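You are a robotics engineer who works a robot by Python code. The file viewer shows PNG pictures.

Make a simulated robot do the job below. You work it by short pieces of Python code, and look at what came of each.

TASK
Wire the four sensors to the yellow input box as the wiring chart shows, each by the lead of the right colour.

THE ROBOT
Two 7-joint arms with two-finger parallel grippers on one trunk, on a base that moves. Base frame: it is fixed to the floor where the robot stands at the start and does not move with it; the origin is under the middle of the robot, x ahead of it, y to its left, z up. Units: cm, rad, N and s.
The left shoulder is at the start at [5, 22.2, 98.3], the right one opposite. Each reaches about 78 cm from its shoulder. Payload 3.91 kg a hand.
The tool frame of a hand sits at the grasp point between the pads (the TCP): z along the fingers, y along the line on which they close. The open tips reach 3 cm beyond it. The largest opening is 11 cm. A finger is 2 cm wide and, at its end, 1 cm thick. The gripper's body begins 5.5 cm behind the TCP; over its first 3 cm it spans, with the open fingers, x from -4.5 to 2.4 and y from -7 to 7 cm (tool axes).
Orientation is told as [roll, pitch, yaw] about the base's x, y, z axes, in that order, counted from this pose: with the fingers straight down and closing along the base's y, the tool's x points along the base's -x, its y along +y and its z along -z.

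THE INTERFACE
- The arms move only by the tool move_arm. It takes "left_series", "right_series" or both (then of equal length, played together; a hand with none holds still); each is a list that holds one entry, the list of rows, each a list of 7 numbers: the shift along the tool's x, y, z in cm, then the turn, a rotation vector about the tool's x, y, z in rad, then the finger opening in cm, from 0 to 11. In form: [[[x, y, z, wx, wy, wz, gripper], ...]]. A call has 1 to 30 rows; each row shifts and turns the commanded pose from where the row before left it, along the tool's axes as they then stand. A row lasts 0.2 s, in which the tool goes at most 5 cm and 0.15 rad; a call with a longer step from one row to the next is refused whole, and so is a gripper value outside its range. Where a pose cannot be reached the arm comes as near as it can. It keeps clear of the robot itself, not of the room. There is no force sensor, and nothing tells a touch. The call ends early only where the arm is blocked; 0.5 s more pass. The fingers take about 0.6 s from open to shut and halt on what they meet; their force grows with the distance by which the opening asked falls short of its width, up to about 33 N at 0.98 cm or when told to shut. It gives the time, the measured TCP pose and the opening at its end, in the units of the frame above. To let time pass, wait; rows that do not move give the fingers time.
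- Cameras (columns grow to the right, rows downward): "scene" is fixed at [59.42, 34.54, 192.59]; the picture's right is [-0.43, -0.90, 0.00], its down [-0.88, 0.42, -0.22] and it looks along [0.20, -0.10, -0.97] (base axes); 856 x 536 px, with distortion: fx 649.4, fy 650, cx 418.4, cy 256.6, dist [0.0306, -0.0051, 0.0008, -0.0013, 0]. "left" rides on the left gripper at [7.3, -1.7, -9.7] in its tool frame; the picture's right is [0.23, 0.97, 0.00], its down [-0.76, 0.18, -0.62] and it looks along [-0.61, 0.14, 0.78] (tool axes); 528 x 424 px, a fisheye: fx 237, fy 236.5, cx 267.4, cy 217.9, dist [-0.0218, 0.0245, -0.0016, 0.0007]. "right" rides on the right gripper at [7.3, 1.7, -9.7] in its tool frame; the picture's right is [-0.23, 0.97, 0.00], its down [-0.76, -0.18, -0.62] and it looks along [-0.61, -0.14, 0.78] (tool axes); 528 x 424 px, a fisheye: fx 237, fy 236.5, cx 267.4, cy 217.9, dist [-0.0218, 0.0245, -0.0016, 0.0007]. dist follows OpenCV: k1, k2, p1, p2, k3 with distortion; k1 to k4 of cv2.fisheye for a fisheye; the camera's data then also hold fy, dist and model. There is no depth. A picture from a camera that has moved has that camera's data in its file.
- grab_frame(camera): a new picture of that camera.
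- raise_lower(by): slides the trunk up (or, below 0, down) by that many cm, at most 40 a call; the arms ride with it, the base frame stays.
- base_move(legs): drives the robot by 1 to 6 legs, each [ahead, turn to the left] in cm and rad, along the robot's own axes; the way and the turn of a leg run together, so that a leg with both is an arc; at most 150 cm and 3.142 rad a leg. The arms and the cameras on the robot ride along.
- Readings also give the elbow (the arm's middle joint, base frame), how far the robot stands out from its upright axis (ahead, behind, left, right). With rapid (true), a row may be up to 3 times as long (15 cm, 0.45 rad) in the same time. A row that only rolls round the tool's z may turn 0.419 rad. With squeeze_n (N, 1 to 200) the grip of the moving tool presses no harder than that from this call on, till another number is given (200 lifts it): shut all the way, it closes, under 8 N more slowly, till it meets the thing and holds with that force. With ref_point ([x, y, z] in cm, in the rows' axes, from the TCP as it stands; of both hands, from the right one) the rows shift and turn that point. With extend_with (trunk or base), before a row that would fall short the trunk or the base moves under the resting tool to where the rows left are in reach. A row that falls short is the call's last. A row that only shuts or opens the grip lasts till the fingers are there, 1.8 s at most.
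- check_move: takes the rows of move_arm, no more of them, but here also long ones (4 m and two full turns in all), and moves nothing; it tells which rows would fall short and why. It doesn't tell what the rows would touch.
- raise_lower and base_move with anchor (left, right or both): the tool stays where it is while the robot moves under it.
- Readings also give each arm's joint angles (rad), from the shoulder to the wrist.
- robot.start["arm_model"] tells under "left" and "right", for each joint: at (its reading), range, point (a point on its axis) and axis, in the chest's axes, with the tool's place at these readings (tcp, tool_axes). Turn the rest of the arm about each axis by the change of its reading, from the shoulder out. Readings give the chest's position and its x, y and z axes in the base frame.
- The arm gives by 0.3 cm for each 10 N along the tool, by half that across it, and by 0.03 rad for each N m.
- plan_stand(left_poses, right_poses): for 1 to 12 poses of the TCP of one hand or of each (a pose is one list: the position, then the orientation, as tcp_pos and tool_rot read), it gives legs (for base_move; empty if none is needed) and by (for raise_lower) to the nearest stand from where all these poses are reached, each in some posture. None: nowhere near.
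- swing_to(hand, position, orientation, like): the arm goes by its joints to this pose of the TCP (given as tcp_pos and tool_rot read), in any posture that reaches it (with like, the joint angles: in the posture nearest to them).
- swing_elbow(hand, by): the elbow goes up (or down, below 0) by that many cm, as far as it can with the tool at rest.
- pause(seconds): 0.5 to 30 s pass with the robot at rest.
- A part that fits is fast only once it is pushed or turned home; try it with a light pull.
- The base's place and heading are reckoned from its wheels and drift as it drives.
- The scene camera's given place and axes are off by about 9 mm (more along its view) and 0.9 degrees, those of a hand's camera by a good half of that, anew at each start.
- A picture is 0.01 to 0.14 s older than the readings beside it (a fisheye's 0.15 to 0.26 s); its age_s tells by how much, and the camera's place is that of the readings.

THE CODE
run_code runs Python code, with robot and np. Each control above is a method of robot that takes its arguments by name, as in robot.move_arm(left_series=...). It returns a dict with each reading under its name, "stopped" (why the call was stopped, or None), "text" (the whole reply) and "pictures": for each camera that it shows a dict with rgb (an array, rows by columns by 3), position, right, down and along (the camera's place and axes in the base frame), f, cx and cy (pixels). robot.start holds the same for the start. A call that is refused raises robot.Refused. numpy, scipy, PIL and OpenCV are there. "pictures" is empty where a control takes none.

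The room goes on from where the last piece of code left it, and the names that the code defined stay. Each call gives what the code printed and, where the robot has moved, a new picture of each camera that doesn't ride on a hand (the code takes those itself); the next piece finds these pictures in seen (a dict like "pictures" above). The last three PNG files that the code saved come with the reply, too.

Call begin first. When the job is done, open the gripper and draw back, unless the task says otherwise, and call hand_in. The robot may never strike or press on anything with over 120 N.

Request:
begin()

```text
The code runs in /workdir/runs/start0.
t: 0.0
left_tcp_pos: [27.87, 29.1, 107.14]
left_tool_rot: [0.0, 0.0, 0.0]
left_grip_width: 10.99
left_joint angles: [0.009, 2.187, 0.675, 1.927, -0.719, 1.859, -2.435]
left_elbow: [6.39, 45.58, 116.4]
right_tcp_pos: [40.26, -2.04, 104.56]
right_tool_rot: [0.001, 0.0, 0.001]
right_grip_width: 11.01
right_joint angles: [1.983, 0.208, -1.264, 1.372, -1.216, 2.011, -1.833]
right_elbow: [31.73, -26.48, 110.69]
trunk travel left (down, up): [-22.5, 25.7]
robot x, y, heading: [-0.36, 0.21, -0.003]
stands out: [44.8, 29.3, 53.2, 33.3]
chest position: [-0.03, 0.02, 98.4]
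chest axes: [[1.0, 0.0, 0.0], [0.0, 1.0, 0.0], [0.0, 0.0, 1.0]]
at 0 s; pictures: scene
```

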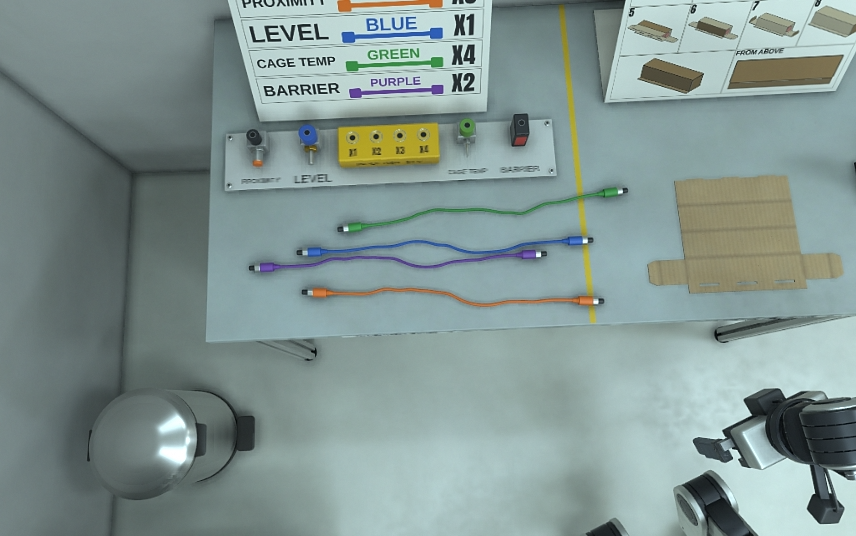

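```python
import numpy as np, cv2, os
from PIL import Image
print(robot.start.keys())
for k,v in robot.start.items():
    if k not in('pictures',): print(k, v)
p=robot.start['pictures']['scene']
print({k:v for k,v in p.items() if k!='rgb'})
im=p['rgb']
Image.fromarray(im[0:340,200:660]).resize((1610,1190),Image.LANCZOS).save('a.png')
for c in ('left','right'):
    r=robot.grab_frame(camera=c)
    print(r['text'])
    Image.fromarray(r['pictures'][c]['rgb']).save(c+'.png')
print([m for m in dir(robot) if not m.startswith('_')])
```

```text
dict_keys(['stopped', 'text', 't', 'left_tcp_pos', 'left_tool_rot', 'left_grip_width', 'left_joint angles', 'left_elbow', 'right_tcp_pos', 'right_tool_rot', 'right_grip_width', 'right_joint angles', 'right_elbow', 'trunk travel left (down, up)', 'robot x, y, heading', 'stands out', 'chest position', 'chest axes', 'pictures', 'arm_model'])
stopped None
text t: 0.0
left_tcp_pos: [27.87, 29.1, 107.14]
left_tool_rot: [0.0, 0.0, 0.0]
left_grip_width: 10.99
left_joint angles: [0.009, 2.187, 0.675, 1.927, -0.719, 1.859, -2.435]
left_elbow: [6.39, 45.58, 116.4]
right_tcp_pos: [40.26, -2.04, 104.56]
right_tool_rot: [0.001, 0.0, 0.001]
right_grip_width: 11.01
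right_joint angles: [1.983, 0.208, -1.264, 1.372, -1.216, 2.011, -1.833]
right_elbow: [31.73, -26.48, 110.69]
trunk travel left (down, up): [-22.5, 25.7]
robot x, y, heading: [-0.36, 0.21, -0.003]
stands out: [44.8, 29.3, 53.2, 33.3]
chest position: [-0.03, 0.02, 98.4]
chest axes: [[1.0, 0.0, 0.0], [0.0, 1.0, 0.0], [0.0, 0.0, 1.0]]
t 0.0
left_tcp_pos [27.87, 29.1, 107.14]
left_tool_rot [0.0, 0.0, 0.0]
left_grip_width 10.99
left_joint angles [0.009, 2.187, 0.675, 1.927, -0.719, 1.859, -2.435]
left_elbow [6.39, 45.58, 116.4]
right_tcp_pos [40.26, -2.04, 104.56]
right_tool_rot [0.001, 0.0, 0.001]
right_grip_width 11.01
right_joint angles [1.983, 0.208, -1.264, 1.372, -1.216, 2.011, -1.833]
right_elbow [31.73, -26.48, 110.69]
trunk travel left (down, up) [-22.5, 25.7]
robot x, y, heading [-0.36, 0.21, -0.003]
stands out [44.8, 29.3, 53.2, 33.3]
chest position [-0.03, 0.02, 98.4]
chest axes [[1.0, 0.0, 0.0], [0.0, 1.0, 0.0], [0.0, 0.0, 1.0]]
arm_model {'left': {'at': [0.00942, 2.18672, 0.67544, 1.92615, -0.71855, 1.85912, -2.43456], 'range': [[-1.15192, 2.96706], [-0.40143, 2.56563], [-2.56563, 2.56563], [0.03491, 2.51327], [-2.86234, 2.86234], [-2.00713, 2.00713], [-3.00197, 3.00197]], 'point': [[5.0, 15.78, 0.0], [5.0, 22.22, 0.0], [4.95, 29.51, 5.16], [6.39, 45.79, 18.23], [13.64, 41.34, 22.29], [27.92, 29.14, 27.86], [27.92, 29.14, 22.36]], 'axis': [[0.0, -1.0, 0.0], [1.0, 0.0, 0.0094], [0.0054, -0.8163, -0.5776], [0.6312, 0.4508, -0.6311], [-0.729, 0.6226, -0.2844], [0.6494, 0.7604, 0.0], [-0.0001, 0.0001, 1.0]], 'slides': [False, False, False, False, False, False, False], 'tcp': [27.92, 29.14, 8.86], 'tool_axes': [[-1.0, -0.0002, -0.0001], [-0.0002, 1.0, -0.0001], [0.0001, -0.0001, -1.0]]}, 'right': {'at': [1.98304, 0.207, -1.26432, 1.37218, -1.21632, 2.00992, -1.83312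], 'range': [[-1.15192, 2.96706], [-0.40143, 2.56563], [-2.56563, 2.56563], [0.03491, 2.51327], [-2.86234, 2.86234], [-2.00713, 2.00713], [-3.00197, 3.00197]], 'point': [[5.0, -15.78, 0.0], [5.0, -22.22, 0.0], [13.01, -24.06, 3.5], [31.8, -26.47, 12.38], [35.7, -19.19, 16.93], [40.29, -2.07, 25.25], [40.29, -2.07, 19.75]], 'axis': [[0.0, -1.0, 0.0], [0.4006, 0.0, -0.9162], [0.8967, -0.2055, 0.3921], [-0.4387, -0.2952, 0.8488], [0.2345, 0.8742, 0.4252], [-0.9658, 0.2591, -0.0001], [0.0001, 0.0001, -1.0]], 'slides': [False, False, False, False, False, False, False], 'tcp': [40.29, -2.07, 6.25], 'tool_axes': [[-1.0, -0.0001, -0.0001], [-0.0001, 1.0, 0.0001], [0.0001, 0.0001, -1.0]]}}
{'position': array([ 59.42,  34.54, 192.59]), 'right': array([-0.4275, -0.904 ,  0.    ]), 'down': array([-0.881 ,  0.4166, -0.2243]), 'along': array([ 0.2028, -0.0959, -0.9745]), 'f': 649.4, 'cx': 418.4, 'cy': 256.6, 'fy': 650.0, 'dist': array([ 0.0306, -0.0051,  0.0008, -0.0013,  0.    ]), 'model': 'radial', 'age_s': 0.079}
taken
taken
['Refused', 'start']
at 0 s; pictures: a.png, left.png, right.png
```

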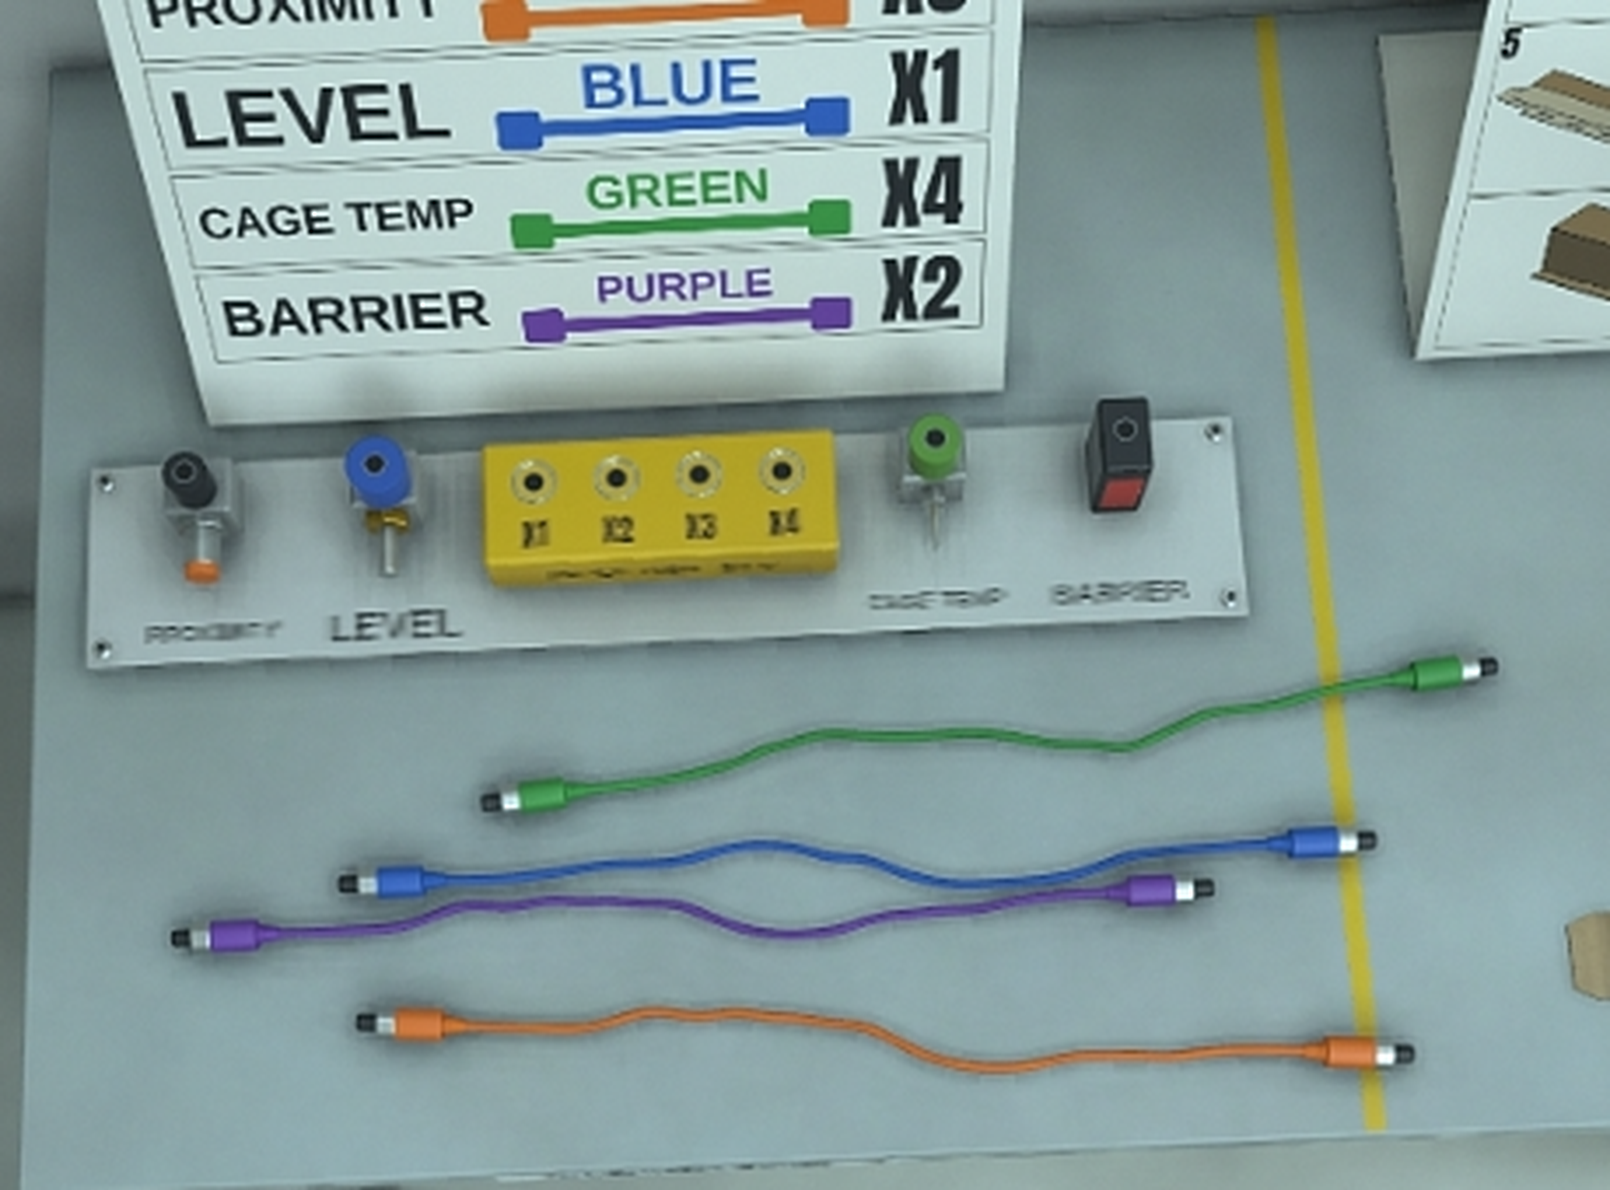

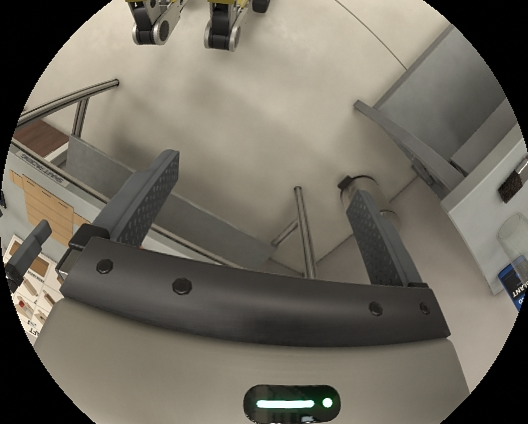

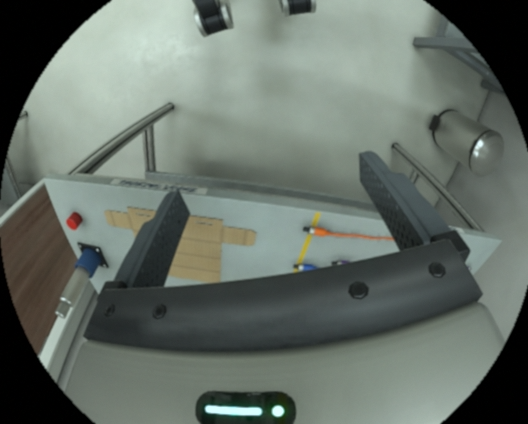

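```python
from scipy.spatial.transform import Rotation as Rot
np.set_printoptions(precision=2,suppress=True,linewidth=160)
def camR(p): return np.array([p['right'],p['down'],p['along']]).T
def K(p): return np.array([[p['f'],0,p['cx']],[0,p.get('fy',p['f']),p['cy']],[0,0,1.]])
def ray(p,uv):
    uv=np.array(uv,float).reshape(-1,1,2)
    if p['model']=='radial': n=cv2.undistortPoints(uv,K(p),np.array(p['dist'],float))
    else: n=cv2.fisheye.undistortPoints(uv,K(p),np.array(p['dist'],float)[:4])
    n=n.reshape(-1,2); d=np.c_[n,np.ones(len(n))]@camR(p).T
    d/=np.linalg.norm(d,axis=1)[:,None]
    return d
def onz(p,uv,z):
    d=ray(p,uv); o=np.array(p['position'])
    return (o+d*((z-o[2])/d[:,2])[:,None]).squeeze()
def proj(p,X):
    X=np.array(X,float).reshape(-1,3); c=(X-p['position'])@camR(p)
    if p['model']=='radial':
        return cv2.projectPoints(c.reshape(-1,1,3),np.zeros(3),np.zeros(3),K(p),np.array(p['dist'],float))[0].reshape(-1,2).squeeze()
    r=np.hypot(c[:,0],c[:,1]); th=np.arctan2(r,c[:,2]); k=p['dist']
    td=th*(1+k[0]*th**2+k[1]*th**4+k[2]*th**6+k[3]*th**8); s=td/np.maximum(r,1e-9)
    return np.c_[p['f']*c[:,0]*s+p['cx'],p['fy']*c[:,1]*s+p['cy']].squeeze()
def tri(obs):
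    A=np.zeros((3,3));b=np.zeros(3);L=[]
    for p,uv in obs:
        d=ray(p,uv)[0];M=np.eye(3)-np.outer(d,d);A+=M;b+=M@p['position'];L.append((M,p['position']))
    X=np.linalg.solve(A,b)
    return X,[round(float(np.linalg.norm(M@(X-o))),2) for M,o in L]
def grab(c): return robot.grab_frame(camera=c)['pictures'][c]
S0=robot.start['pictures']['scene']
pr=grab('right'); pl=grab('left')
print({k:v for k,v in pr.items() if k!='rgb'})
print(tri([(S0,(602,301)),(pr,(304,230))]))
print(tri([(S0,(590,240)),(pr,(294,267))]))
Image.fromarray(pr['rgb']).resize((1584,1272),Image.LANCZOS).save('right.png')
for z in (70,75):
  for n,uv in dict(tl=(207,341),tr=(855,317),back=(215,18),X1=(352,137),X4=(423,134),prox=(253,134),barr=(521,122),or1=(303,292),or2=(603,301)).items(): print(z,n,onz(S0,uv,z))
```

```text
{'position': array([ 32.93,  -0.26, 114.39]), 'right': array([0.23, 0.97, 0.  ]), 'down': array([ 0.76, -0.18,  0.62]), 'along': array([ 0.61, -0.14, -0.78]), 'f': 237.0, 'cx': 267.4, 'cy': 217.9, 'fy': 236.5, 'dist': array([-0.02,  0.02, -0.  ,  0.  ]), 'model': 'fisheye', 'age_s': 0.194}
(array([61.68, -0.64, 83.05]), [0.54, 0.54])
(array([72.04, -4.04, 82.61]), [0.58, 0.58])
70 tl [87.21 65.16 70.  ]
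70 tr [ 39.42 -46.69  70.  ]
70 back [149.64  39.08  70.  ]
70 X1 [113.06  24.    70.  ]
70 X4 [107.53  10.76  70.  ]
70 prox [122.13  41.79  70.  ]
70 barr [101.36  -8.36  70.  ]
70 or1 [88.09 45.36 70.  ]
70 or2 [62.08 -5.6  70.  ]
75 tl [86.08 63.91 75.  ]
75 tr [ 40.24 -43.38  75.  ]
75 back [145.96  38.9   75.  ]
75 X1 [110.87  24.43  75.  ]
75 X4 [105.56  11.73  75.  ]
75 prox [119.58  41.49  75.  ]
75 barr [99.65 -6.61 75.  ]
75 or1 [86.92 44.92 75.  ]
75 or2 [61.97 -3.96 75.  ]
at 0 s; pictures: right.png
```

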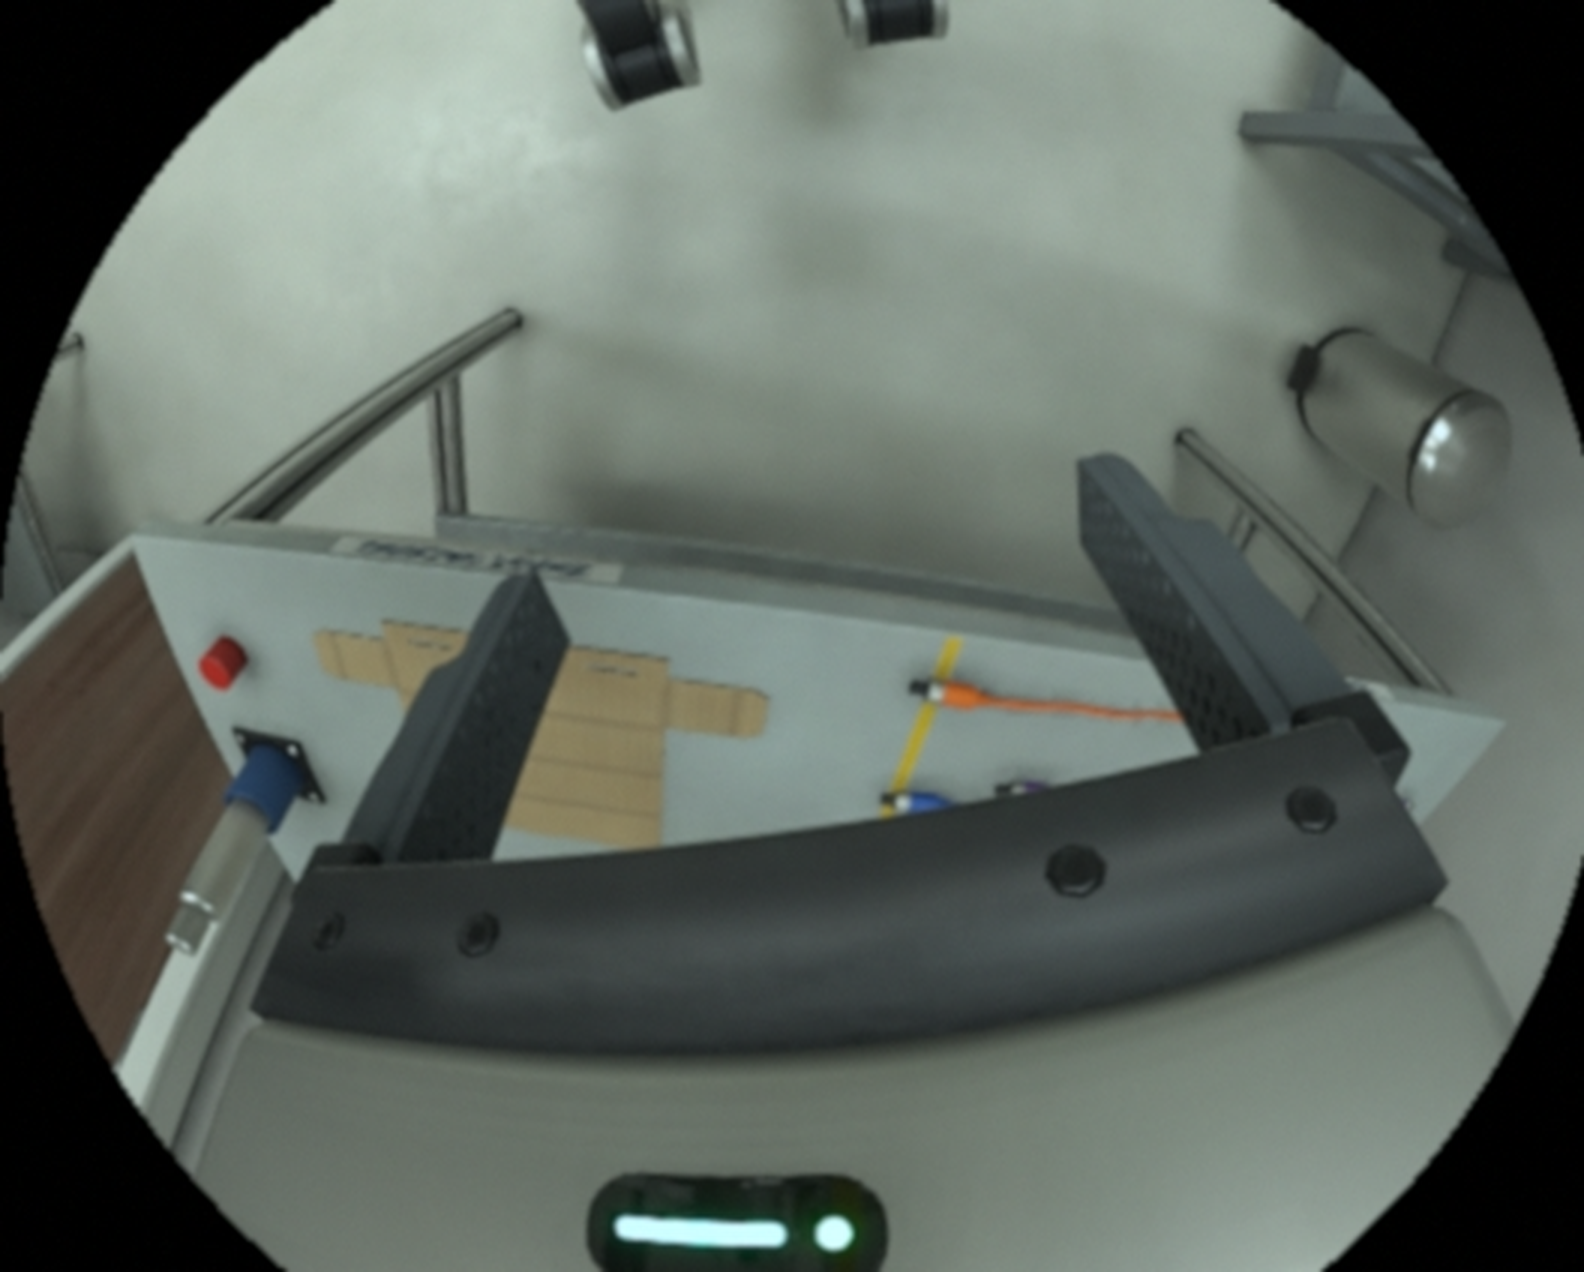

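```python
a=onz(S0,(207,341),82); b=onz(S0,(855,317),82)
ev=(a-b)/np.linalg.norm(a-b); eu=np.array([ev[1],-ev[0],0]); YAW=np.arctan2(eu[1],eu[0]); print(eu,ev,YAW)
def uv(X): X=np.array(X); return np.stack([X@eu,X@ev,X[...,2]],-1)
for n,(px,z) in dict(tl=((207,341),82),tr=((855,317),82),X1=((352,137),87),X4=((423,134),87),prox=((253,134),88),barr=((521,122),88),or1=((303,292),83),or2=((603,301),83),pu1=((249,268),83),gr2=((628,190),83),chart=((262,121),82),legL=((312,354),0),legR=((722,335),0),pedal=((255,433),0),binb=((200,480),0),wall=((120,400),0),back=((170,170),0)).items(): print(n,uv(onz(S0,px,z)))
for n,px in dict(leg=(358,103),legL=(298,188),pedal=(342,183)).items(): print(n,uv(onz(pl,px,0)))
print(uv(onz(pr,(415,41),0)),uv(onz(pr,(395,146),0)),uv(onz(pr,(172,106),0)))
Image.fromarray(pl['rgb']).resize((1584,1272),Image.LANCZOS).save('left.png')
```

```text
[ 0.92 -0.39  0.  ] [0.39 0.92 0.  ] -0.40376560664443506
tl [53.27 90.36 82.  ]
tr [ 53.27 -19.37  82.  ]
X1 [87.12 64.91 87.  ]
X4 [87.22 52.55 87.  ]
prox [87.85 81.81 88.  ]
barr [88.36 35.51 88.  ]
or1 [60.84 74.07 83.  ]
or2 [57.36 23.04 83.  ]
pu1 [65.38 83.33 83.  ]
gr2 [76.96 16.62 83.  ]
chart [93.02 81.75 82.  ]
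legL [57.27 85.74  0.  ]
legR [ 58.36 -35.07   0.  ]
pedal [ 35.65 101.89   0.  ]
binb [ 23.66 116.89   0.  ]
wall [ 46.47 140.59   0.  ]
back [116.04 129.81   0.  ]
leg [-3.59 81.6   0.  ]
legL [54.97 89.79  0.  ]
pedal [ 36.29 108.46   0.  ]
[-2.08 80.43  0.  ] [56.89 89.73 -0.  ] [ 58.02 -30.6    0.  ]
at 0 s; pictures: left.png
```

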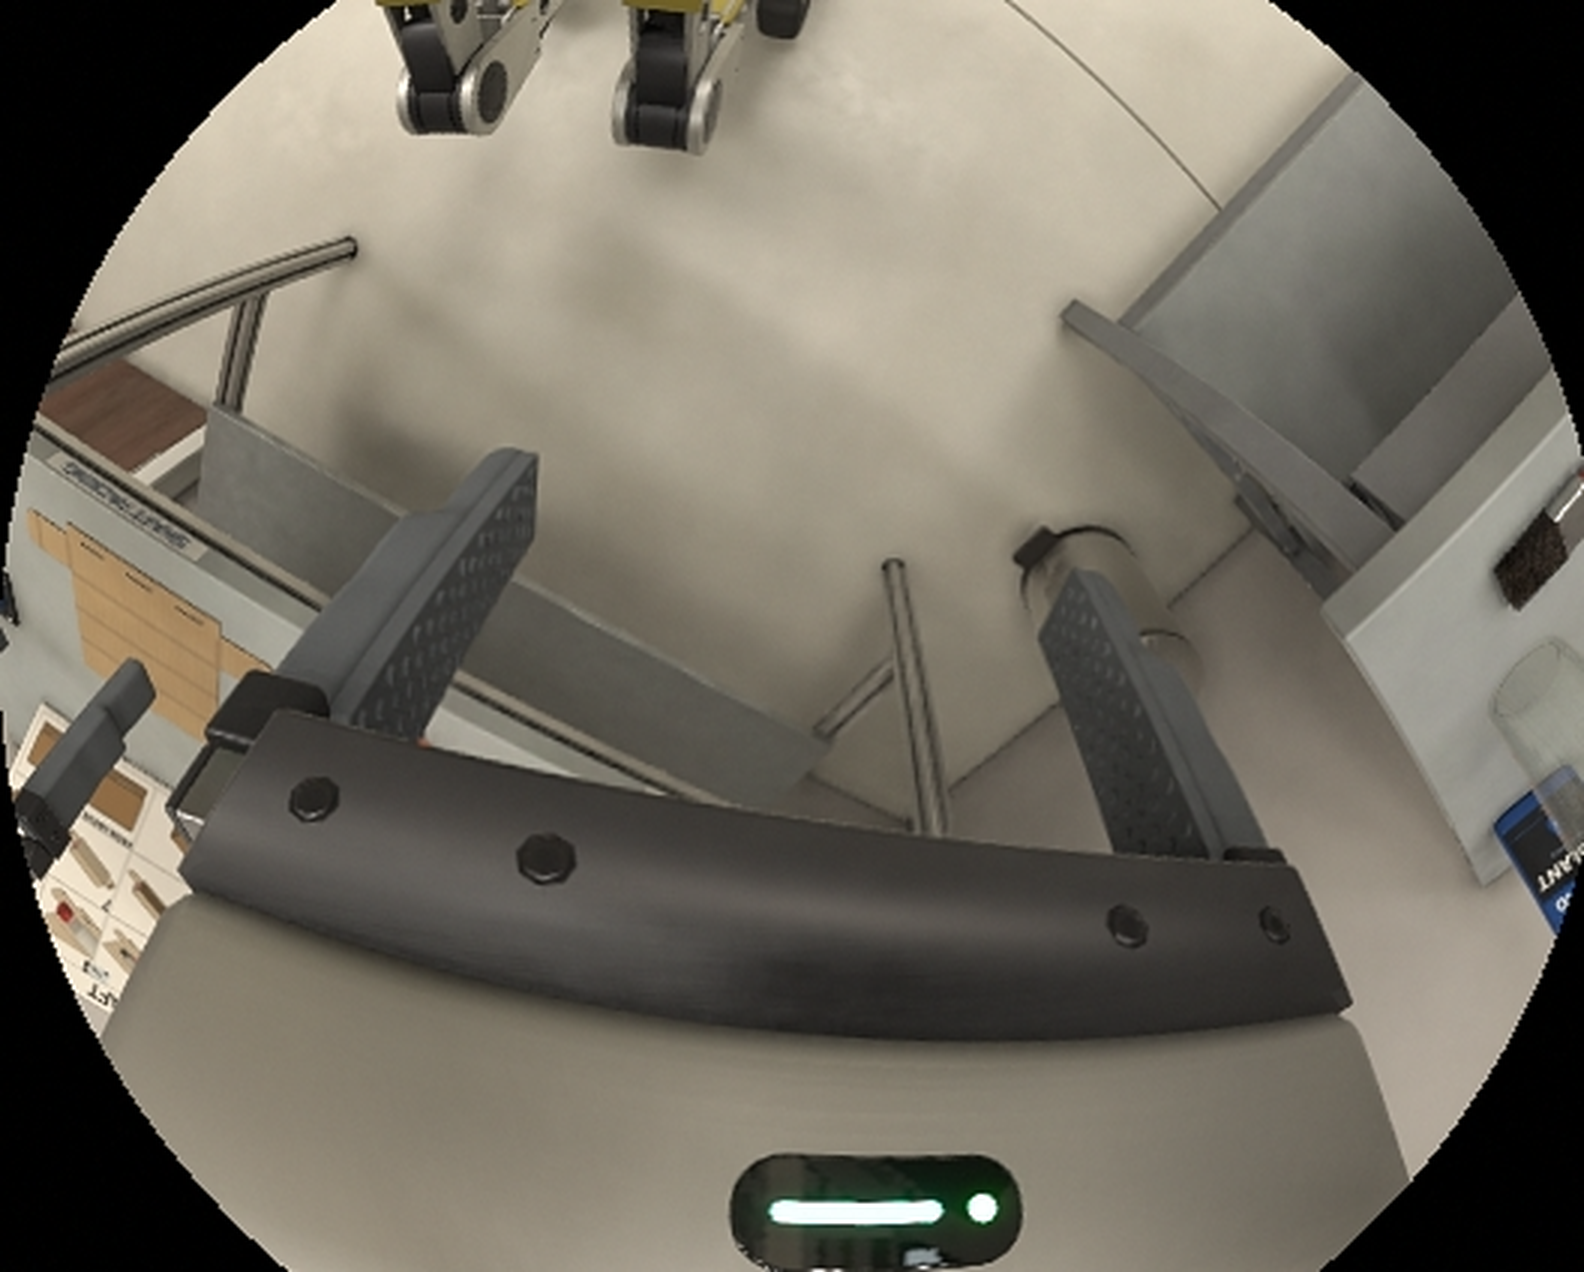

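```python
for z in (70,75,80,85,90): print(z,uv(onz(pl,(448,212),z)),uv(onz(pl,(494,294),z)),uv(onz(pl,(524,139),z)))
print(uv(onz(pl,(145,45),3)),uv(onz(pl,(222,50),3)),onz(pl,(145,45),3),onz(pl,(222,50),3))
print(tri([(pl,(150,43)),(pr,(214,33))]),tri([(pl,(222,49)),(pr,(298,13))]))
AM=robot.start['arm_model']
def fk(h,q,full=False):
    m=AM[h]; R=np.eye(3); t=np.zeros(3); pts=[]; axs=[]
    for i in range(7):
        a=np.array(m['axis'][i]);a=a/np.linalg.norm(a); p=np.array(m['point'][i])
        pts.append(R@p+t); axs.append(R@a)
        Ri=Rot.from_rotvec(a*(q[i]-m['at'][i])).as_matrix()
        t=R@(p-Ri@p)+t; R=R@Ri
    P=R@np.array(m['tcp'])+t; RR=R@np.array(m['tool_axes']).T
    return (P,RR,np.array(pts),np.array(axs)) if full else (P,RR)
def ik(h,P,R,q0,it=80):
    q=np.array(q0,float); rg=np.array(AM[h]['range']); lo=rg[:,0]+.05; hi=rg[:,1]-.05
    for k in range(it):
        p,r,pts,axs=fk(h,q,True)
        e=np.r_[(P-p)/30,Rot.from_matrix(R@r.T).as_rotvec()]
        if np.linalg.norm(e)<1e-3: break
        J=np.vstack([np.cross(axs,p-pts).T/30,axs.T])
        dq=J.T@np.linalg.solve(J@J.T+1e-3*np.eye(6),e)
        bad=((q<=lo)&(dq<0))|((q>=hi)&(dq>0))
        if bad.any():
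            J[:,bad]=0; dq=J.T@np.linalg.solve(J@J.T+1e-3*np.eye(6),e)
        dq*=min(1,.4/np.abs(dq).max()); q=np.clip(q+dq,lo,hi)
    return q,np.linalg.norm(e)
R0=np.diag([-1.,1,-1])
def rpy2R(r): return Rot.from_euler('xyz',r).as_matrix()@R0
def R2rpy(R): return Rot.from_matrix(R@R0.T).as_euler('xyz')
# tool rotation for a plug whose tip points along d ; fingers lean along f (unit, perpendicular to d)
def Rplug(d,f,a=np.pi/4):
    d=np.array(d,float);f=np.array(f,float)
    z=np.sin(a)*d+np.cos(a)*f; x=np.cos(a)*d-np.sin(a)*f
    return np.array([x,np.cross(z,x),z]).T
rng=np.random.default_rng(0)
def sols(h,P,R,n=14):
    rg=np.array(AM[h]['range']); out=[]
    for i in range(n):
        q,e=ik(h,np.array(P,float),R,rng.uniform(rg[:,0]*.7,rg[:,1]*.7),50)
        if e<2e-3:
            m=np.minimum(q-rg[:,0],rg[:,1]-q).min(); out.append((m,q,fk(h,q,True)[2][3]))
    out.sort(key=lambda s:-s[0]); return out
U,V,Z=22,48,115
for n,P,R in [('Lplug',(63,76,85),Rplug((0,1,0),(0,0,-1))),('Rplug',(66,24,85),Rplug((0,-1,0),(0,0,-1))),('prox',(86,82,93),Rplug((0,0,-1),(1,0,0))),('X2',(86,60,92),Rplug((0,0,-1),(1,0,0))),('barr',(86,35,93),Rplug((0,0,-1),(1,0,0)))]:
  for h in ('left','right'):
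    s=sols(h,np.array(P)-(U,V,Z),R)
    print(n,h,len(s)); 
    for x in s[:3]: print('    ',round(x[0],2),x[1],x[2])
```

```text
70 [ 3.18 99.66 70.  ] [  1.71 216.05  70.  ] [-34.5  101.62  70.  ]
75 [ 3.71 92.59 75.  ] [  2.4  196.58  75.  ] [-29.95  94.34  75.  ]
80 [ 4.24 85.53 80.  ] [  3.09 177.11  80.  ] [-25.4   87.07  80.  ]
85 [ 4.78 78.46 85.  ] [  3.77 157.64  85.  ] [-20.85  79.79  85.  ]
90 [ 5.31 71.39 90.  ] [  4.46 138.17  90.  ] [-16.31  72.52  90.  ]
[ 30.93 -21.61   3.  ] [15.68 13.85  3.  ] [ 19.95 -32.03   3.  ] [19.86  6.58  3.  ]
(array([ 19.29, -14.31,  33.36]), [0.1, 0.1]) (array([19.54, 12.4 , 35.63]), [0.21, 0.21])
Lplug left 7
     0.13 [ 1.44  0.62 -1.96  1.76 -2.05  1.88  2.8 ] [29.93 38.1  -4.03]
     0.13 [ 1.44  0.62 -1.96  1.76 -2.05  1.88  2.79] [29.9  38.13 -4.11]
     0.12 [ 0.26 -0.24 -0.05  1.76 -1.08 -1.89 -1.9 ] [ 14.26  15.05 -27.44]
Lplug right 8
     0.11 [ 1.06 -0.29 -1.44  0.94 -1.77  0.77 -0.51] [ 29.52 -11.72 -13.35]
     0.05 [ 0.86 -0.35 -1.1   0.94 -2.11  0.97 -0.61] [ 26.35 -10.3  -17.08]
     0.05 [ 0.86 -0.35 -1.1   0.94  1.04 -0.97  2.53] [ 26.34 -10.3  -17.09]
Rplug left 7
     0.2 [ 1.01 -0.2  -1.29  0.98 -1.81  0.88 -0.63] [ 29.62  14.41 -14.93]
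     0.2 [ 0.99 -0.2  -1.26  0.98 -1.84  0.89 -0.63] [ 29.39  14.32 -15.25]
     0.19 [ 0.97 -0.21 -1.23  0.98  1.27 -0.91  2.5 ] [ 29.13  14.17 -15.57]
Rplug right 8
     0.26 [ 1.57  0.4  -2.14  1.59  1.29 -1.74 -0.33] [ 33.05 -32.32  -1.06]
     0.22 [ 1.53  0.43 -2.07  1.59  1.24 -1.79 -0.34] [ 32.76 -32.92  -2.17]
     0.14 [ 1.45  0.46 -1.97  1.59 -1.98  1.86  2.77] [ 32.22 -33.73  -4.  ]
prox left 9
     1.1 [ 1.06  0.87 -1.06  1.37  0.87 -0.91  0.53] [23.42 43.84 -9.13]
     0.95 [ 1.41  0.92 -1.61  1.37  1.01 -0.72  0.72] [24.31 44.73 -3.19]
     0.67 [ 0.69  0.27  0.06  1.37  0.29 -1.3  -0.11] [ 24.7   30.37 -20.87]
prox right 0
X2 left 9
     0.79 [ 1.04  0.39 -1.06  1.38  0.44 -1.21  0.88] [ 29.89  31.78 -13.38]
     0.68 [ 0.89  0.28 -0.79  1.38  0.28 -1.27  0.7 ] [ 28.48  29.01 -17.09]
     0.58 [ 0.81  0.18 -0.62  1.38  0.17 -1.3   0.57] [ 27.5   26.51 -19.1 ]
X2 right 0
barr left 0
barr right 11
     0.72 [ 0.92  0.31 -0.8   1.41  0.33 -1.28  0.7 ] [ 28.64 -30.06 -16.4 ]
     0.7 [ 0.9   0.3  -0.77  1.41  0.31 -1.29  0.68] [ 28.5  -29.7  -16.77]
     0.59 [ 0.81  0.19 -0.58  1.41  0.18 -1.33  0.54] [ 27.47 -26.74 -19.09]
at 0 s; pictures: none, as the robot has not moved
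```

```python
r=robot.raise_lower(by=15); print(r['text'])
T=22*eu+49*ev; x,y,h=r['robot x, y, heading']
hd=np.arctan2(T[1]-y,T[0]-x); dist=np.hypot(T[1]-y,T[0]-x); print(T,hd,dist)
r=robot.base_move(legs=[[0,hd-h],[25,0]]); print(r['text'])
pl2=grab('left'); pr2=grab('right')
Image.fromarray(np.hstack([pl2['rgb'],pr2['rgb']])).resize((2112,848),Image.LANCZOS).save('a.png')
```

```text
t: 2.4
left_tcp_pos: [27.88, 29.13, 122.13]
left_tool_rot: [0.0, 0.0, 0.0]
left_grip_width: 10.99
left_joint angles: [0.01, 2.189, 0.675, 1.922, -0.717, 1.861, -2.436]
left_elbow: [6.37, 46.12, 131.18]
right_tcp_pos: [40.29, -1.99, 119.52]
right_tool_rot: [0.001, 0.0, 0.001]
right_grip_width: 11.01
right_joint angles: [1.984, 0.206, -1.262, 1.37, -1.216, 2.012, -1.833]
right_elbow: [31.81, -26.14, 125.52]
trunk travel left (down, up): [-37.5, 10.7]
robot x, y, heading: [-0.36, 0.21, -0.003]
stands out: [44.8, 29.3, 53.2, 33.2]
chest position: [-0.07, 0.02, 113.08]
chest axes: [[1.0, 0.0, 0.0], [0.0, 1.0, 0.0], [0.0, 0.0, 1.0]]
[39.48 36.42  0.  ] 0.7376245887936972 53.83591779616054
t: 6.6
left_tcp_pos: [17.51, 57.95, 122.16]
left_tool_rot: [0.0, 0.0, 0.774]
left_grip_width: 10.99
left_joint angles: [0.01, 2.19, 0.675, 1.922, -0.716, 1.861, -2.436]
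left_elbow: [-9.38, 54.83, 131.57]
right_tcp_pos: [48.14, 44.29, 119.6]
right_tool_rot: [0.0, 0.001, 0.773]
right_grip_width: 11.01
right_joint angles: [1.984, 0.204, -1.262, 1.368, -1.216, 2.014, -1.833]
right_elbow: [58.93, 20.66, 125.56]
trunk travel left (down, up): [-37.3, 10.9]
robot x, y, heading: [17.61, 17.38, 0.773]
stands out: [44.8, 29.3, 53.2, 33.2]
chest position: [18.02, 17.5, 113.0]
chest axes: [[0.7155, 0.6986, -0.0004], [-0.6986, 0.7155, 0.0], [0.0003, 0.0003, 1.0]]
at 7 s; pictures: scene
```

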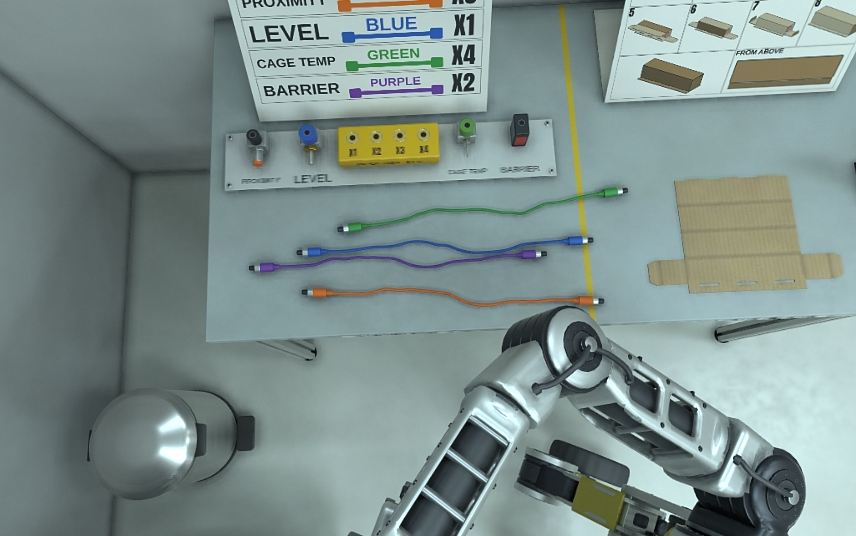

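View /workdir/runs/start0/a.png

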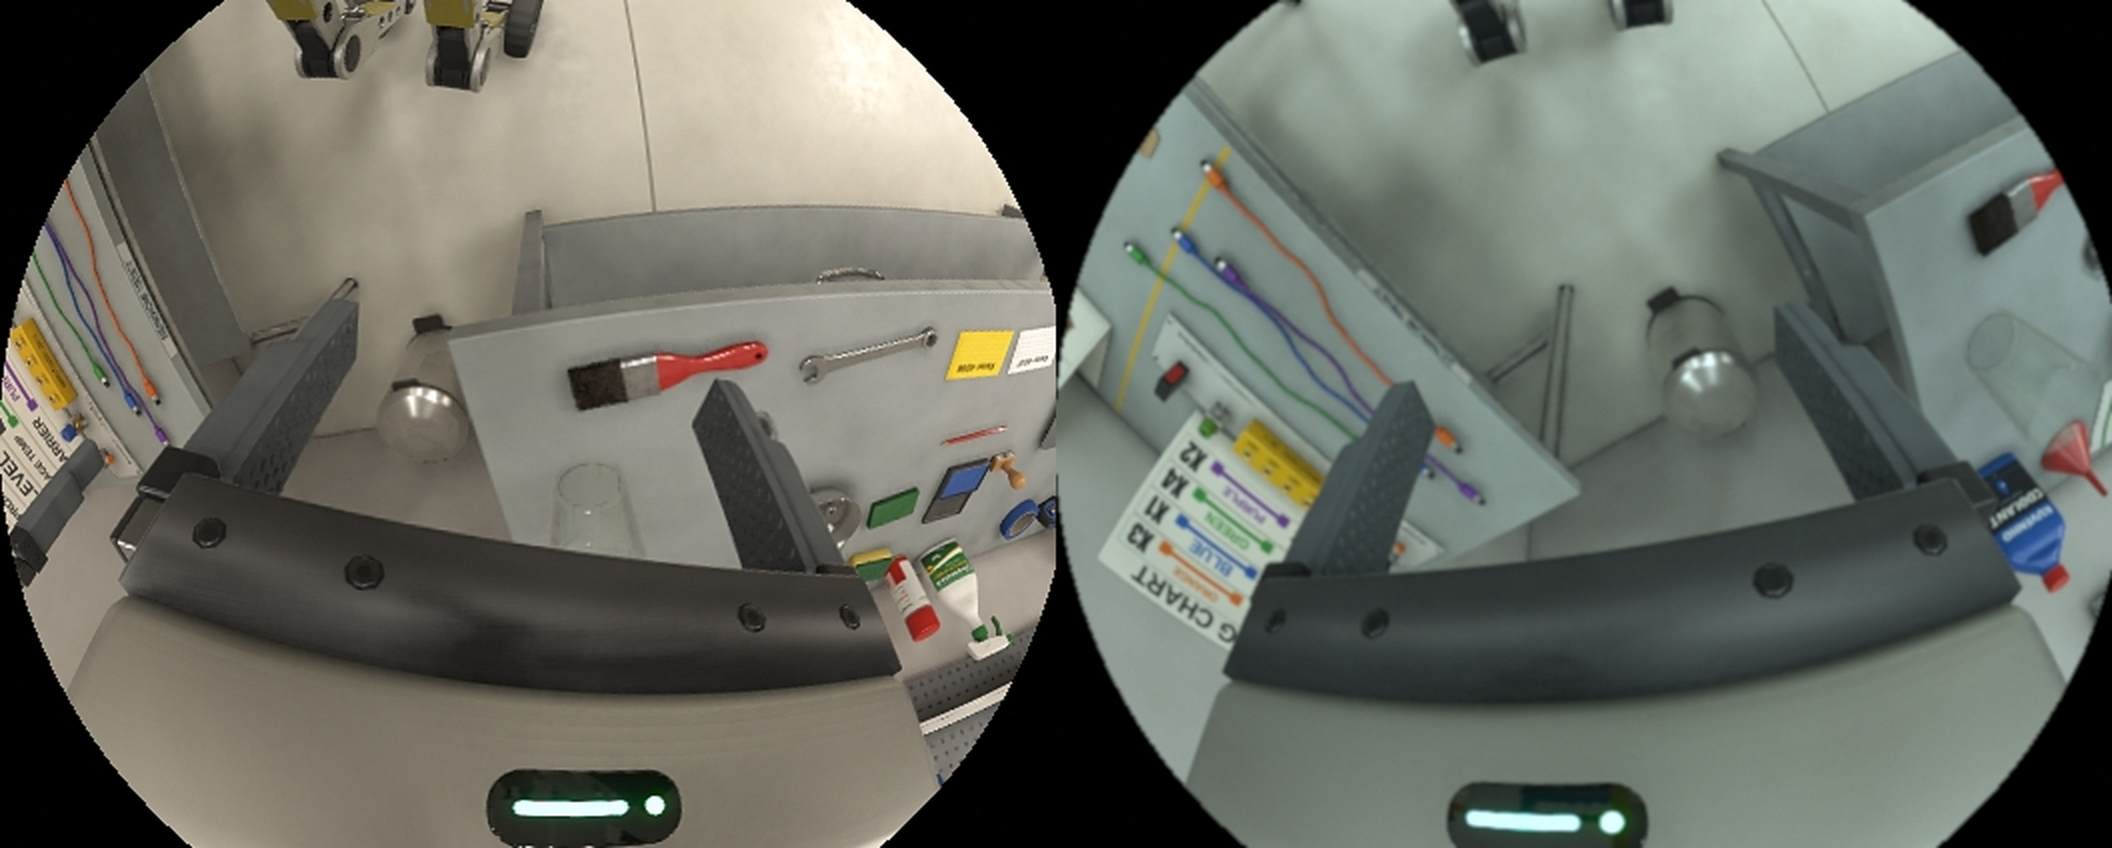

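```python
for o in ([(pl2,(224,170)),(pr2,(404.5,106.5)),(pl,(448,212))],[(pl2,(294,242)),(pr2,(467,171))],[(pl2,(267,106)),(pr2,(332,78))]):
    X,e=tri(o); print(uv(X),e)
print(uv(onz(pl2,(500,146),86)), uv(onz(pr2,(500,289),110)),uv(onz(pr2,(518,246),110)))
print(uv(onz(S0,(520,470),35)),uv(onz(S0,(555,445),8)),uv(onz(S0,(630,470),8)))
```

```text
[ 4.85 73.19 88.45] [0.42, 0.03, 0.39]
[-7.8  96.93 87.78] [0.28, 0.28]
[ -3.02  82.26 -13.58] [0.69, 0.69]
[-71.9  73.6  86. ] [ -5.27 122.36 110.  ] [ -6.38 102.15 110.  ]
[26.02 32.2  35.  ] [29.54 18.27  8.  ] [22.43 -1.35  8.  ]
at 7 s; pictures: none, as the robot has not moved
```

```python
T=24*eu+46*ev; x,y,h=r['robot x, y, heading']
hd=np.arctan2(T[1]-y,T[0]-x); dist=np.hypot(T[1]-y,T[0]-x); print(T,hd,dist)
r=robot.base_move(legs=[[0,hd-h],[dist,0]]); print(r['stopped'],r['robot x, y, heading'])
x,y,h=r['robot x, y, heading']
r=robot.base_move(legs=[[0,YAW-h]]); print(r['text'])
x,y,h=r['robot x, y, heading']; print(uv([x,y,0]))
cnt=[0]
def show(*ims,scale=2):
    cnt[0]+=1
    H=max(i.shape[0] for i in ims)
    im=np.hstack([np.pad(i,((0,H-i.shape[0]),(0,0),(0,0))) for i in ims])
    fn=f'v{cnt[0]:03d}.png'
    Image.fromarray(im).resize((int(im.shape[1]*scale),int(im.shape[0]*scale)),Image.LANCZOS).save(fn); return fn
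pl=grab('left'); pr=grab('right'); show(pl['rgb'],pr['rgb'])
```

```text
[40.14 32.87  0.  ] 0.6023040616297154 27.344522911142448
None [40.21, 32.6, 0.601]
t: 12.3
left_tcp_pos: [77.47, 48.58, 122.28]
left_tool_rot: [0.0, 0.001, -0.406]
left_grip_width: 10.99
left_joint angles: [0.012, 2.189, 0.675, 1.922, -0.716, 1.862, -2.436]
left_elbow: [64.26, 72.31, 131.57]
right_tcp_pos: [76.46, 14.93, 119.44]
right_tool_rot: [0.001, 0.0, -0.407]
right_grip_width: 11.01
right_joint angles: [1.984, 0.206, -1.26, 1.37, -1.216, 2.014, -1.833]
right_elbow: [58.93, -4.17, 125.63]
trunk travel left (down, up): [-37.3, 10.9]
robot x, y, heading: [40.3, 32.59, -0.401]
stands out: [44.7, 29.3, 53.2, 33.2]
chest position: [40.38, 32.86, 113.19]
chest axes: [[0.9183, -0.396, 0.0001], [0.396, 0.9183, -0.0002], [0.0, 0.0002, 1.0]]
[24.26 45.8   0.  ]
at 12 s; pictures: scene
```

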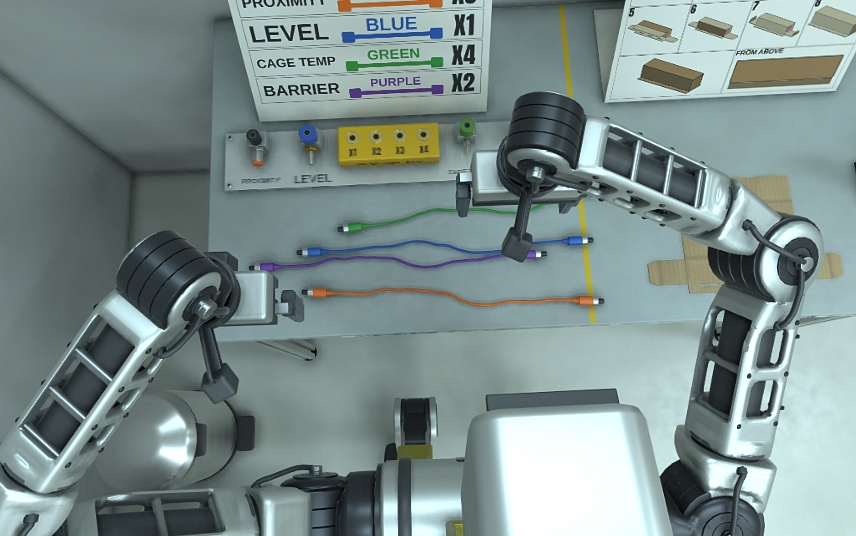

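View /workdir/runs/start0/v001.png

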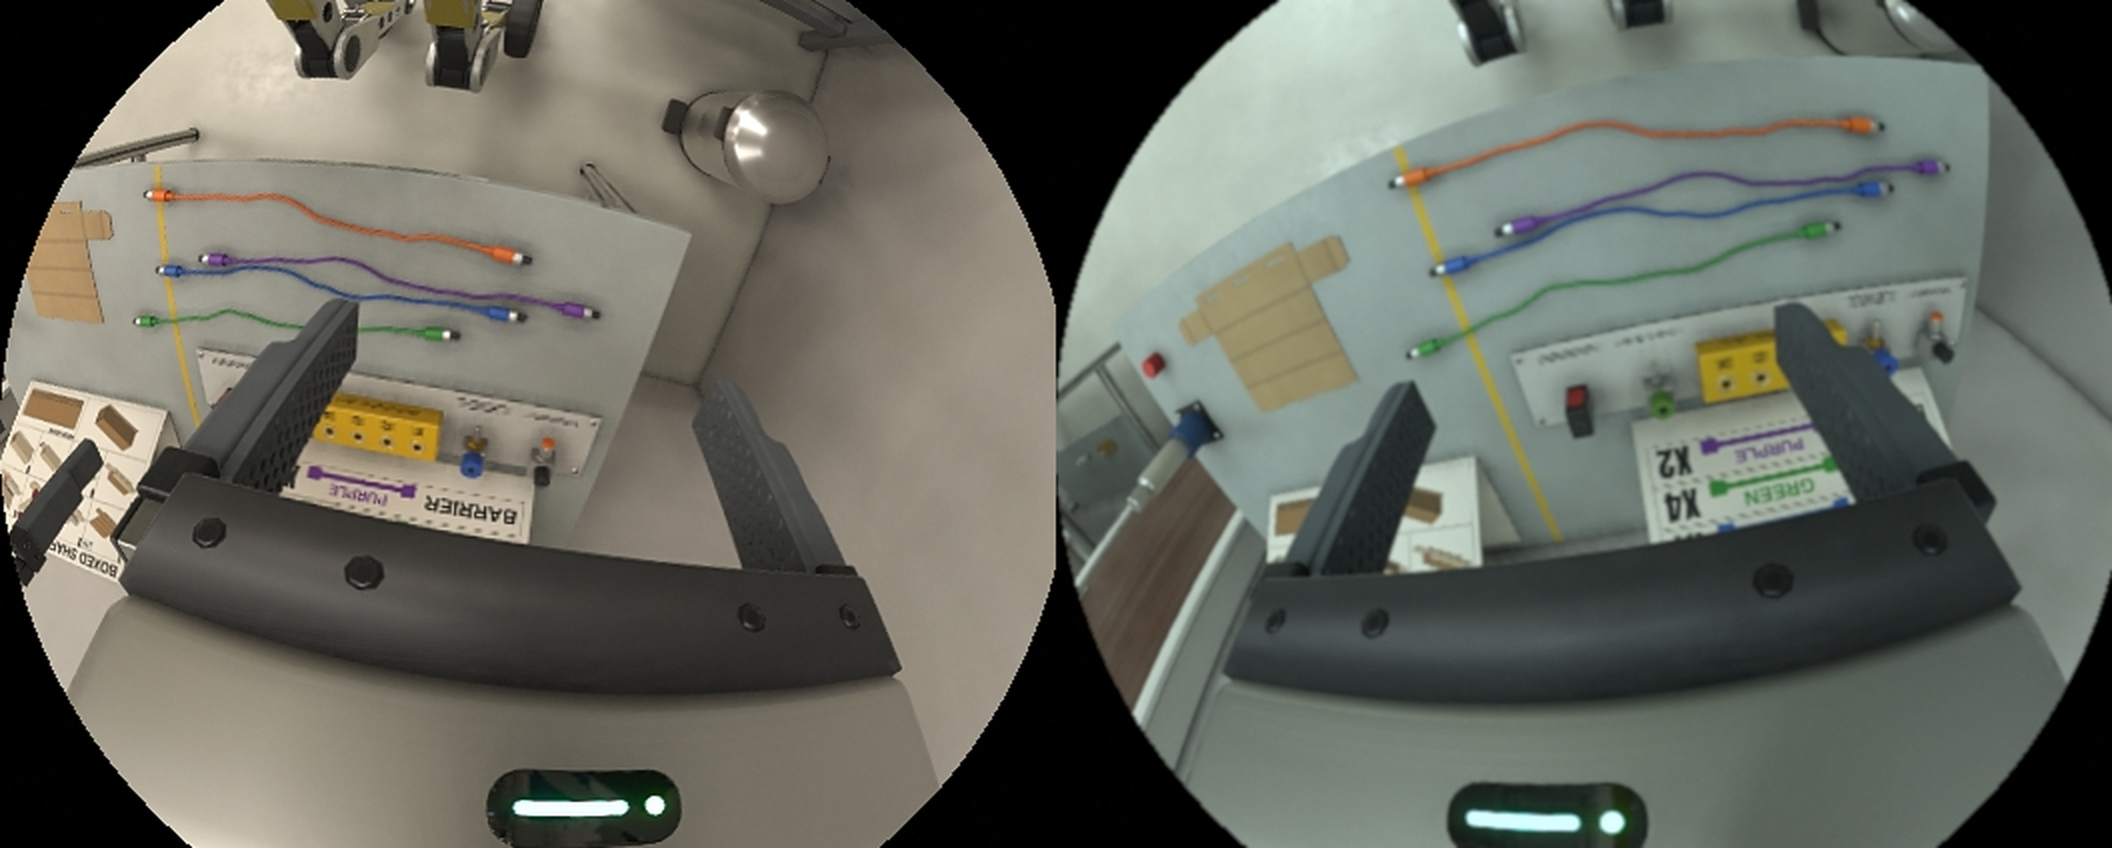

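```python
TW=np.array([eu,ev,[0,0,1.]]).T
st={}; cmd={}; grip={'left':11.,'right':11.}
def upd(r):
    for k,v in r.items():
        if k not in('pictures',): st[k]=v
    return r
upd(r)
def pose(h): return TW.T@np.array(st[h+'_tcp_pos']), TW.T@rpy2R(st[h+'_tool_rot'])
def sync(h): cmd[h]=pose(h)
for h in('left','right'): sync(h)
def mkrows(P0,Ra,P1,Rb,g,step=3.,rs=.12,n=None):
    rv=Rot.from_matrix(Ra.T@Rb).as_rotvec()
    if n is None: n=max(1,int(np.ceil(max(np.linalg.norm(P1-P0)/step,np.linalg.norm(rv)/rs))))
    rows=[];R=Ra
    for i in range(n):
        rows.append([float(x) for x in np.r_[R.T@(P1-P0)/n,rv/n,g]]); R=R@Rot.from_rotvec(rv/n).as_matrix()
    return rows
def rep(h):
    P,R=pose(h); e=P-cmd[h][0]; er=Rot.from_matrix(R@cmd[h][1].T).as_rotvec()
    print(h,'P',P,'err',e,'rot err',np.round(er*1000),'g',st[h+'_grip_width'],'q',np.array(st[h+'_joint angles']),'elb',uv(st[h+'_elbow']),'chest',st['chest position'][2],'STOP '+str(st['stopped']) if st['stopped'] else '')
def move(h,P=None,R=None,g=None,step=3.,rs=.12,quiet=False,**kw):
    P0,Ra=cmd[h]; P=P0 if P is None else np.array(P,float); R=Ra if R is None else R
    if g is not None: grip[h]=float(g)
    rows=mkrows(P0,Ra,P,R,grip[h],step,rs)
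    for i in range(0,len(rows),30):
        r=upd(getattr(robot,'move_arm')(**{h+'_series':[rows[i:i+30]]},**kw))
        if r['stopped']:
            print('STOPPED',r['stopped']); cmd[h]=(P,R); rep(h); sync(h); return False
    cmd[h]=(P,R)
    if not quiet: rep(h)
    return True
def check(h,way):
    P0,Ra=cmd[h]; rows=[]
    for P,R in way:
        rows+=mkrows(P0,Ra,np.array(P,float),R,grip[h],12,.4); P0,Ra=np.array(P,float),R
    r=robot.check_move(**{h+'_series':[rows]}); print(r['text']); return r
def Rz(a): return Rot.from_euler('z',a).as_matrix()
def Rins(yaw=0,a=np.pi/4): return Rplug((0,0,-1),(np.cos(yaw),np.sin(yaw),0),a)
def Rpick(yaw,a=np.pi/4): return Rplug((np.cos(yaw),np.sin(yaw),0),(0,0,-1),a)
def tp(p):
    q=dict(p)
    for k in('position','right','down','along'): q[k]=TW.T@np.array(p[k])
    return q
def G(c):
    p=tp(grab(c)); p['cam']=c
    if c!='scene': p['tool']=pose(c)
    return p
def show(*ims,scale=None,W=1580):
    cnt[0]+=1
    H=max(i.shape[0] for i in ims)
    im=np.hstack([np.pad(i,((0,H-i.shape[0]),(0,0),(0,0))) for i in ims])
    s=min(W/im.shape[1],1200/im.shape[0]) if scale is None else scale
    fn=f'v{cnt[0]:03d}.png'
    Image.fromarray(im).resize((int(im.shape[1]*s),int(im.shape[0]*s)),Image.LANCZOS).save(fn); print(fn,'scale',round(s,3)); return fn
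ST=tp(S0)
print(tri([(ST,(262,121)),(tp(pl),(267,244))]), tri([(ST,(487,111)),(tp(pr),(289,210))]))
for n,a,b in [('purpleL',(355,93),(204,245)),('purpleR',(437,90),(157,236))]: print(n,tri([(ST,a),(tp(pl),b)]))
print(tri([(ST,(437,62)),(tp(pr),(331,244))]),tri([(ST,(437,90)),(tp(pr),(326,222))]))
print('X1',tri([(ST,(352,137)),(tp(pl),(209,223))]),'lev',tri([(ST,(307,132.5)),(tp(pl),(235,234))]),'prox',tri([(ST,(252.5,134.5)),(tp(pl),(272,239))]))
print('or',tri([(ST,(303,292)),(tp(pl),(265,130)),(tp(pr),(413,63))]))
print(Rins(), R0, pose('left'))
```

```text
(array([93.4 , 83.16, 81.62]), [1.28, 1.28]) (array([93.19, 41.65, 81.67]), [1.25, 1.25])
purpleL (array([98.44, 65.18, 81.65]), [0.52, 0.52])
purpleR (array([98.43, 49.76, 81.76]), [0.38, 0.38])
(array([98.04, 50.56, 91.21]), [0.92, 0.92]) (array([95.27, 50.49, 86.38]), [0.89, 0.89])
X1 (array([90.4 , 66.02, 80.14]), [0.53, 0.53]) lev (array([90.23, 73.94, 83.06]), [0.58, 0.58]) prox (array([90.36, 84.27, 82.47]), [0.93, 0.93])
or (array([60.66, 75.52, 81.53]), [1.27, 0.97, 0.4])
[[-0.71  0.    0.71]
 [ 0.    1.    0.  ]
 [-0.71  0.   -0.71]] [[-1.  0.  0.]
 [ 0.  1.  0.]
 [ 0.  0. -1.]] (array([ 52.15,  75.11, 122.28]), array([[-1.,  0., -0.],
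       [ 0.,  1.,  0.],
       [ 0.,  0., -1.]]))
at 12 s; pictures: none, as the robot has not moved
```

```python
check('left',[((72,68,108),Rins(0,np.radians(70))),((82,64,100),Rins(0,np.radians(75)))])
move('left',(72,68,108),Rins(0,np.radians(70)))
robot.pause(seconds=.5)
V=[G('left')]
move('left',(84,63,98),Rins(0,np.radians(75)))
upd(robot.pause(seconds=.5))
V.append(G('left'))
show(V[0]['rgb'],V[1]['rgb'])
```

```text
left hand would fall short: row 5 (row 5: joint 1, 2 at its end (1 is at the shoulder); short by 2.0 cm and 0.017 rad; another posture of the arm reaches the last pose; with extend_with the robot looks for a place from which the rows are in reach)
left P [ 72.17  68.24 107.79] err [ 0.17  0.24 -0.21] rot err [-1.  3. -8.] g 10.99 q [-0.64  2.42  0.76  1.84 -1.22  1.11 -2.29] elb [ 43.87  86.74 130.94] chest 113.2 
left P [ 80.44  64.38 100.56] err [-3.56  1.38  2.56] rot err [ -5. -28.  -5.] g 10.99 q [-1.15  2.56  1.11  1.46 -1.4   1.2  -2.32] elb [ 53.57  82.77 122.62] chest 113.03 
v002.png scale 1.496
at 17 s; pictures: scene, v002.png
```

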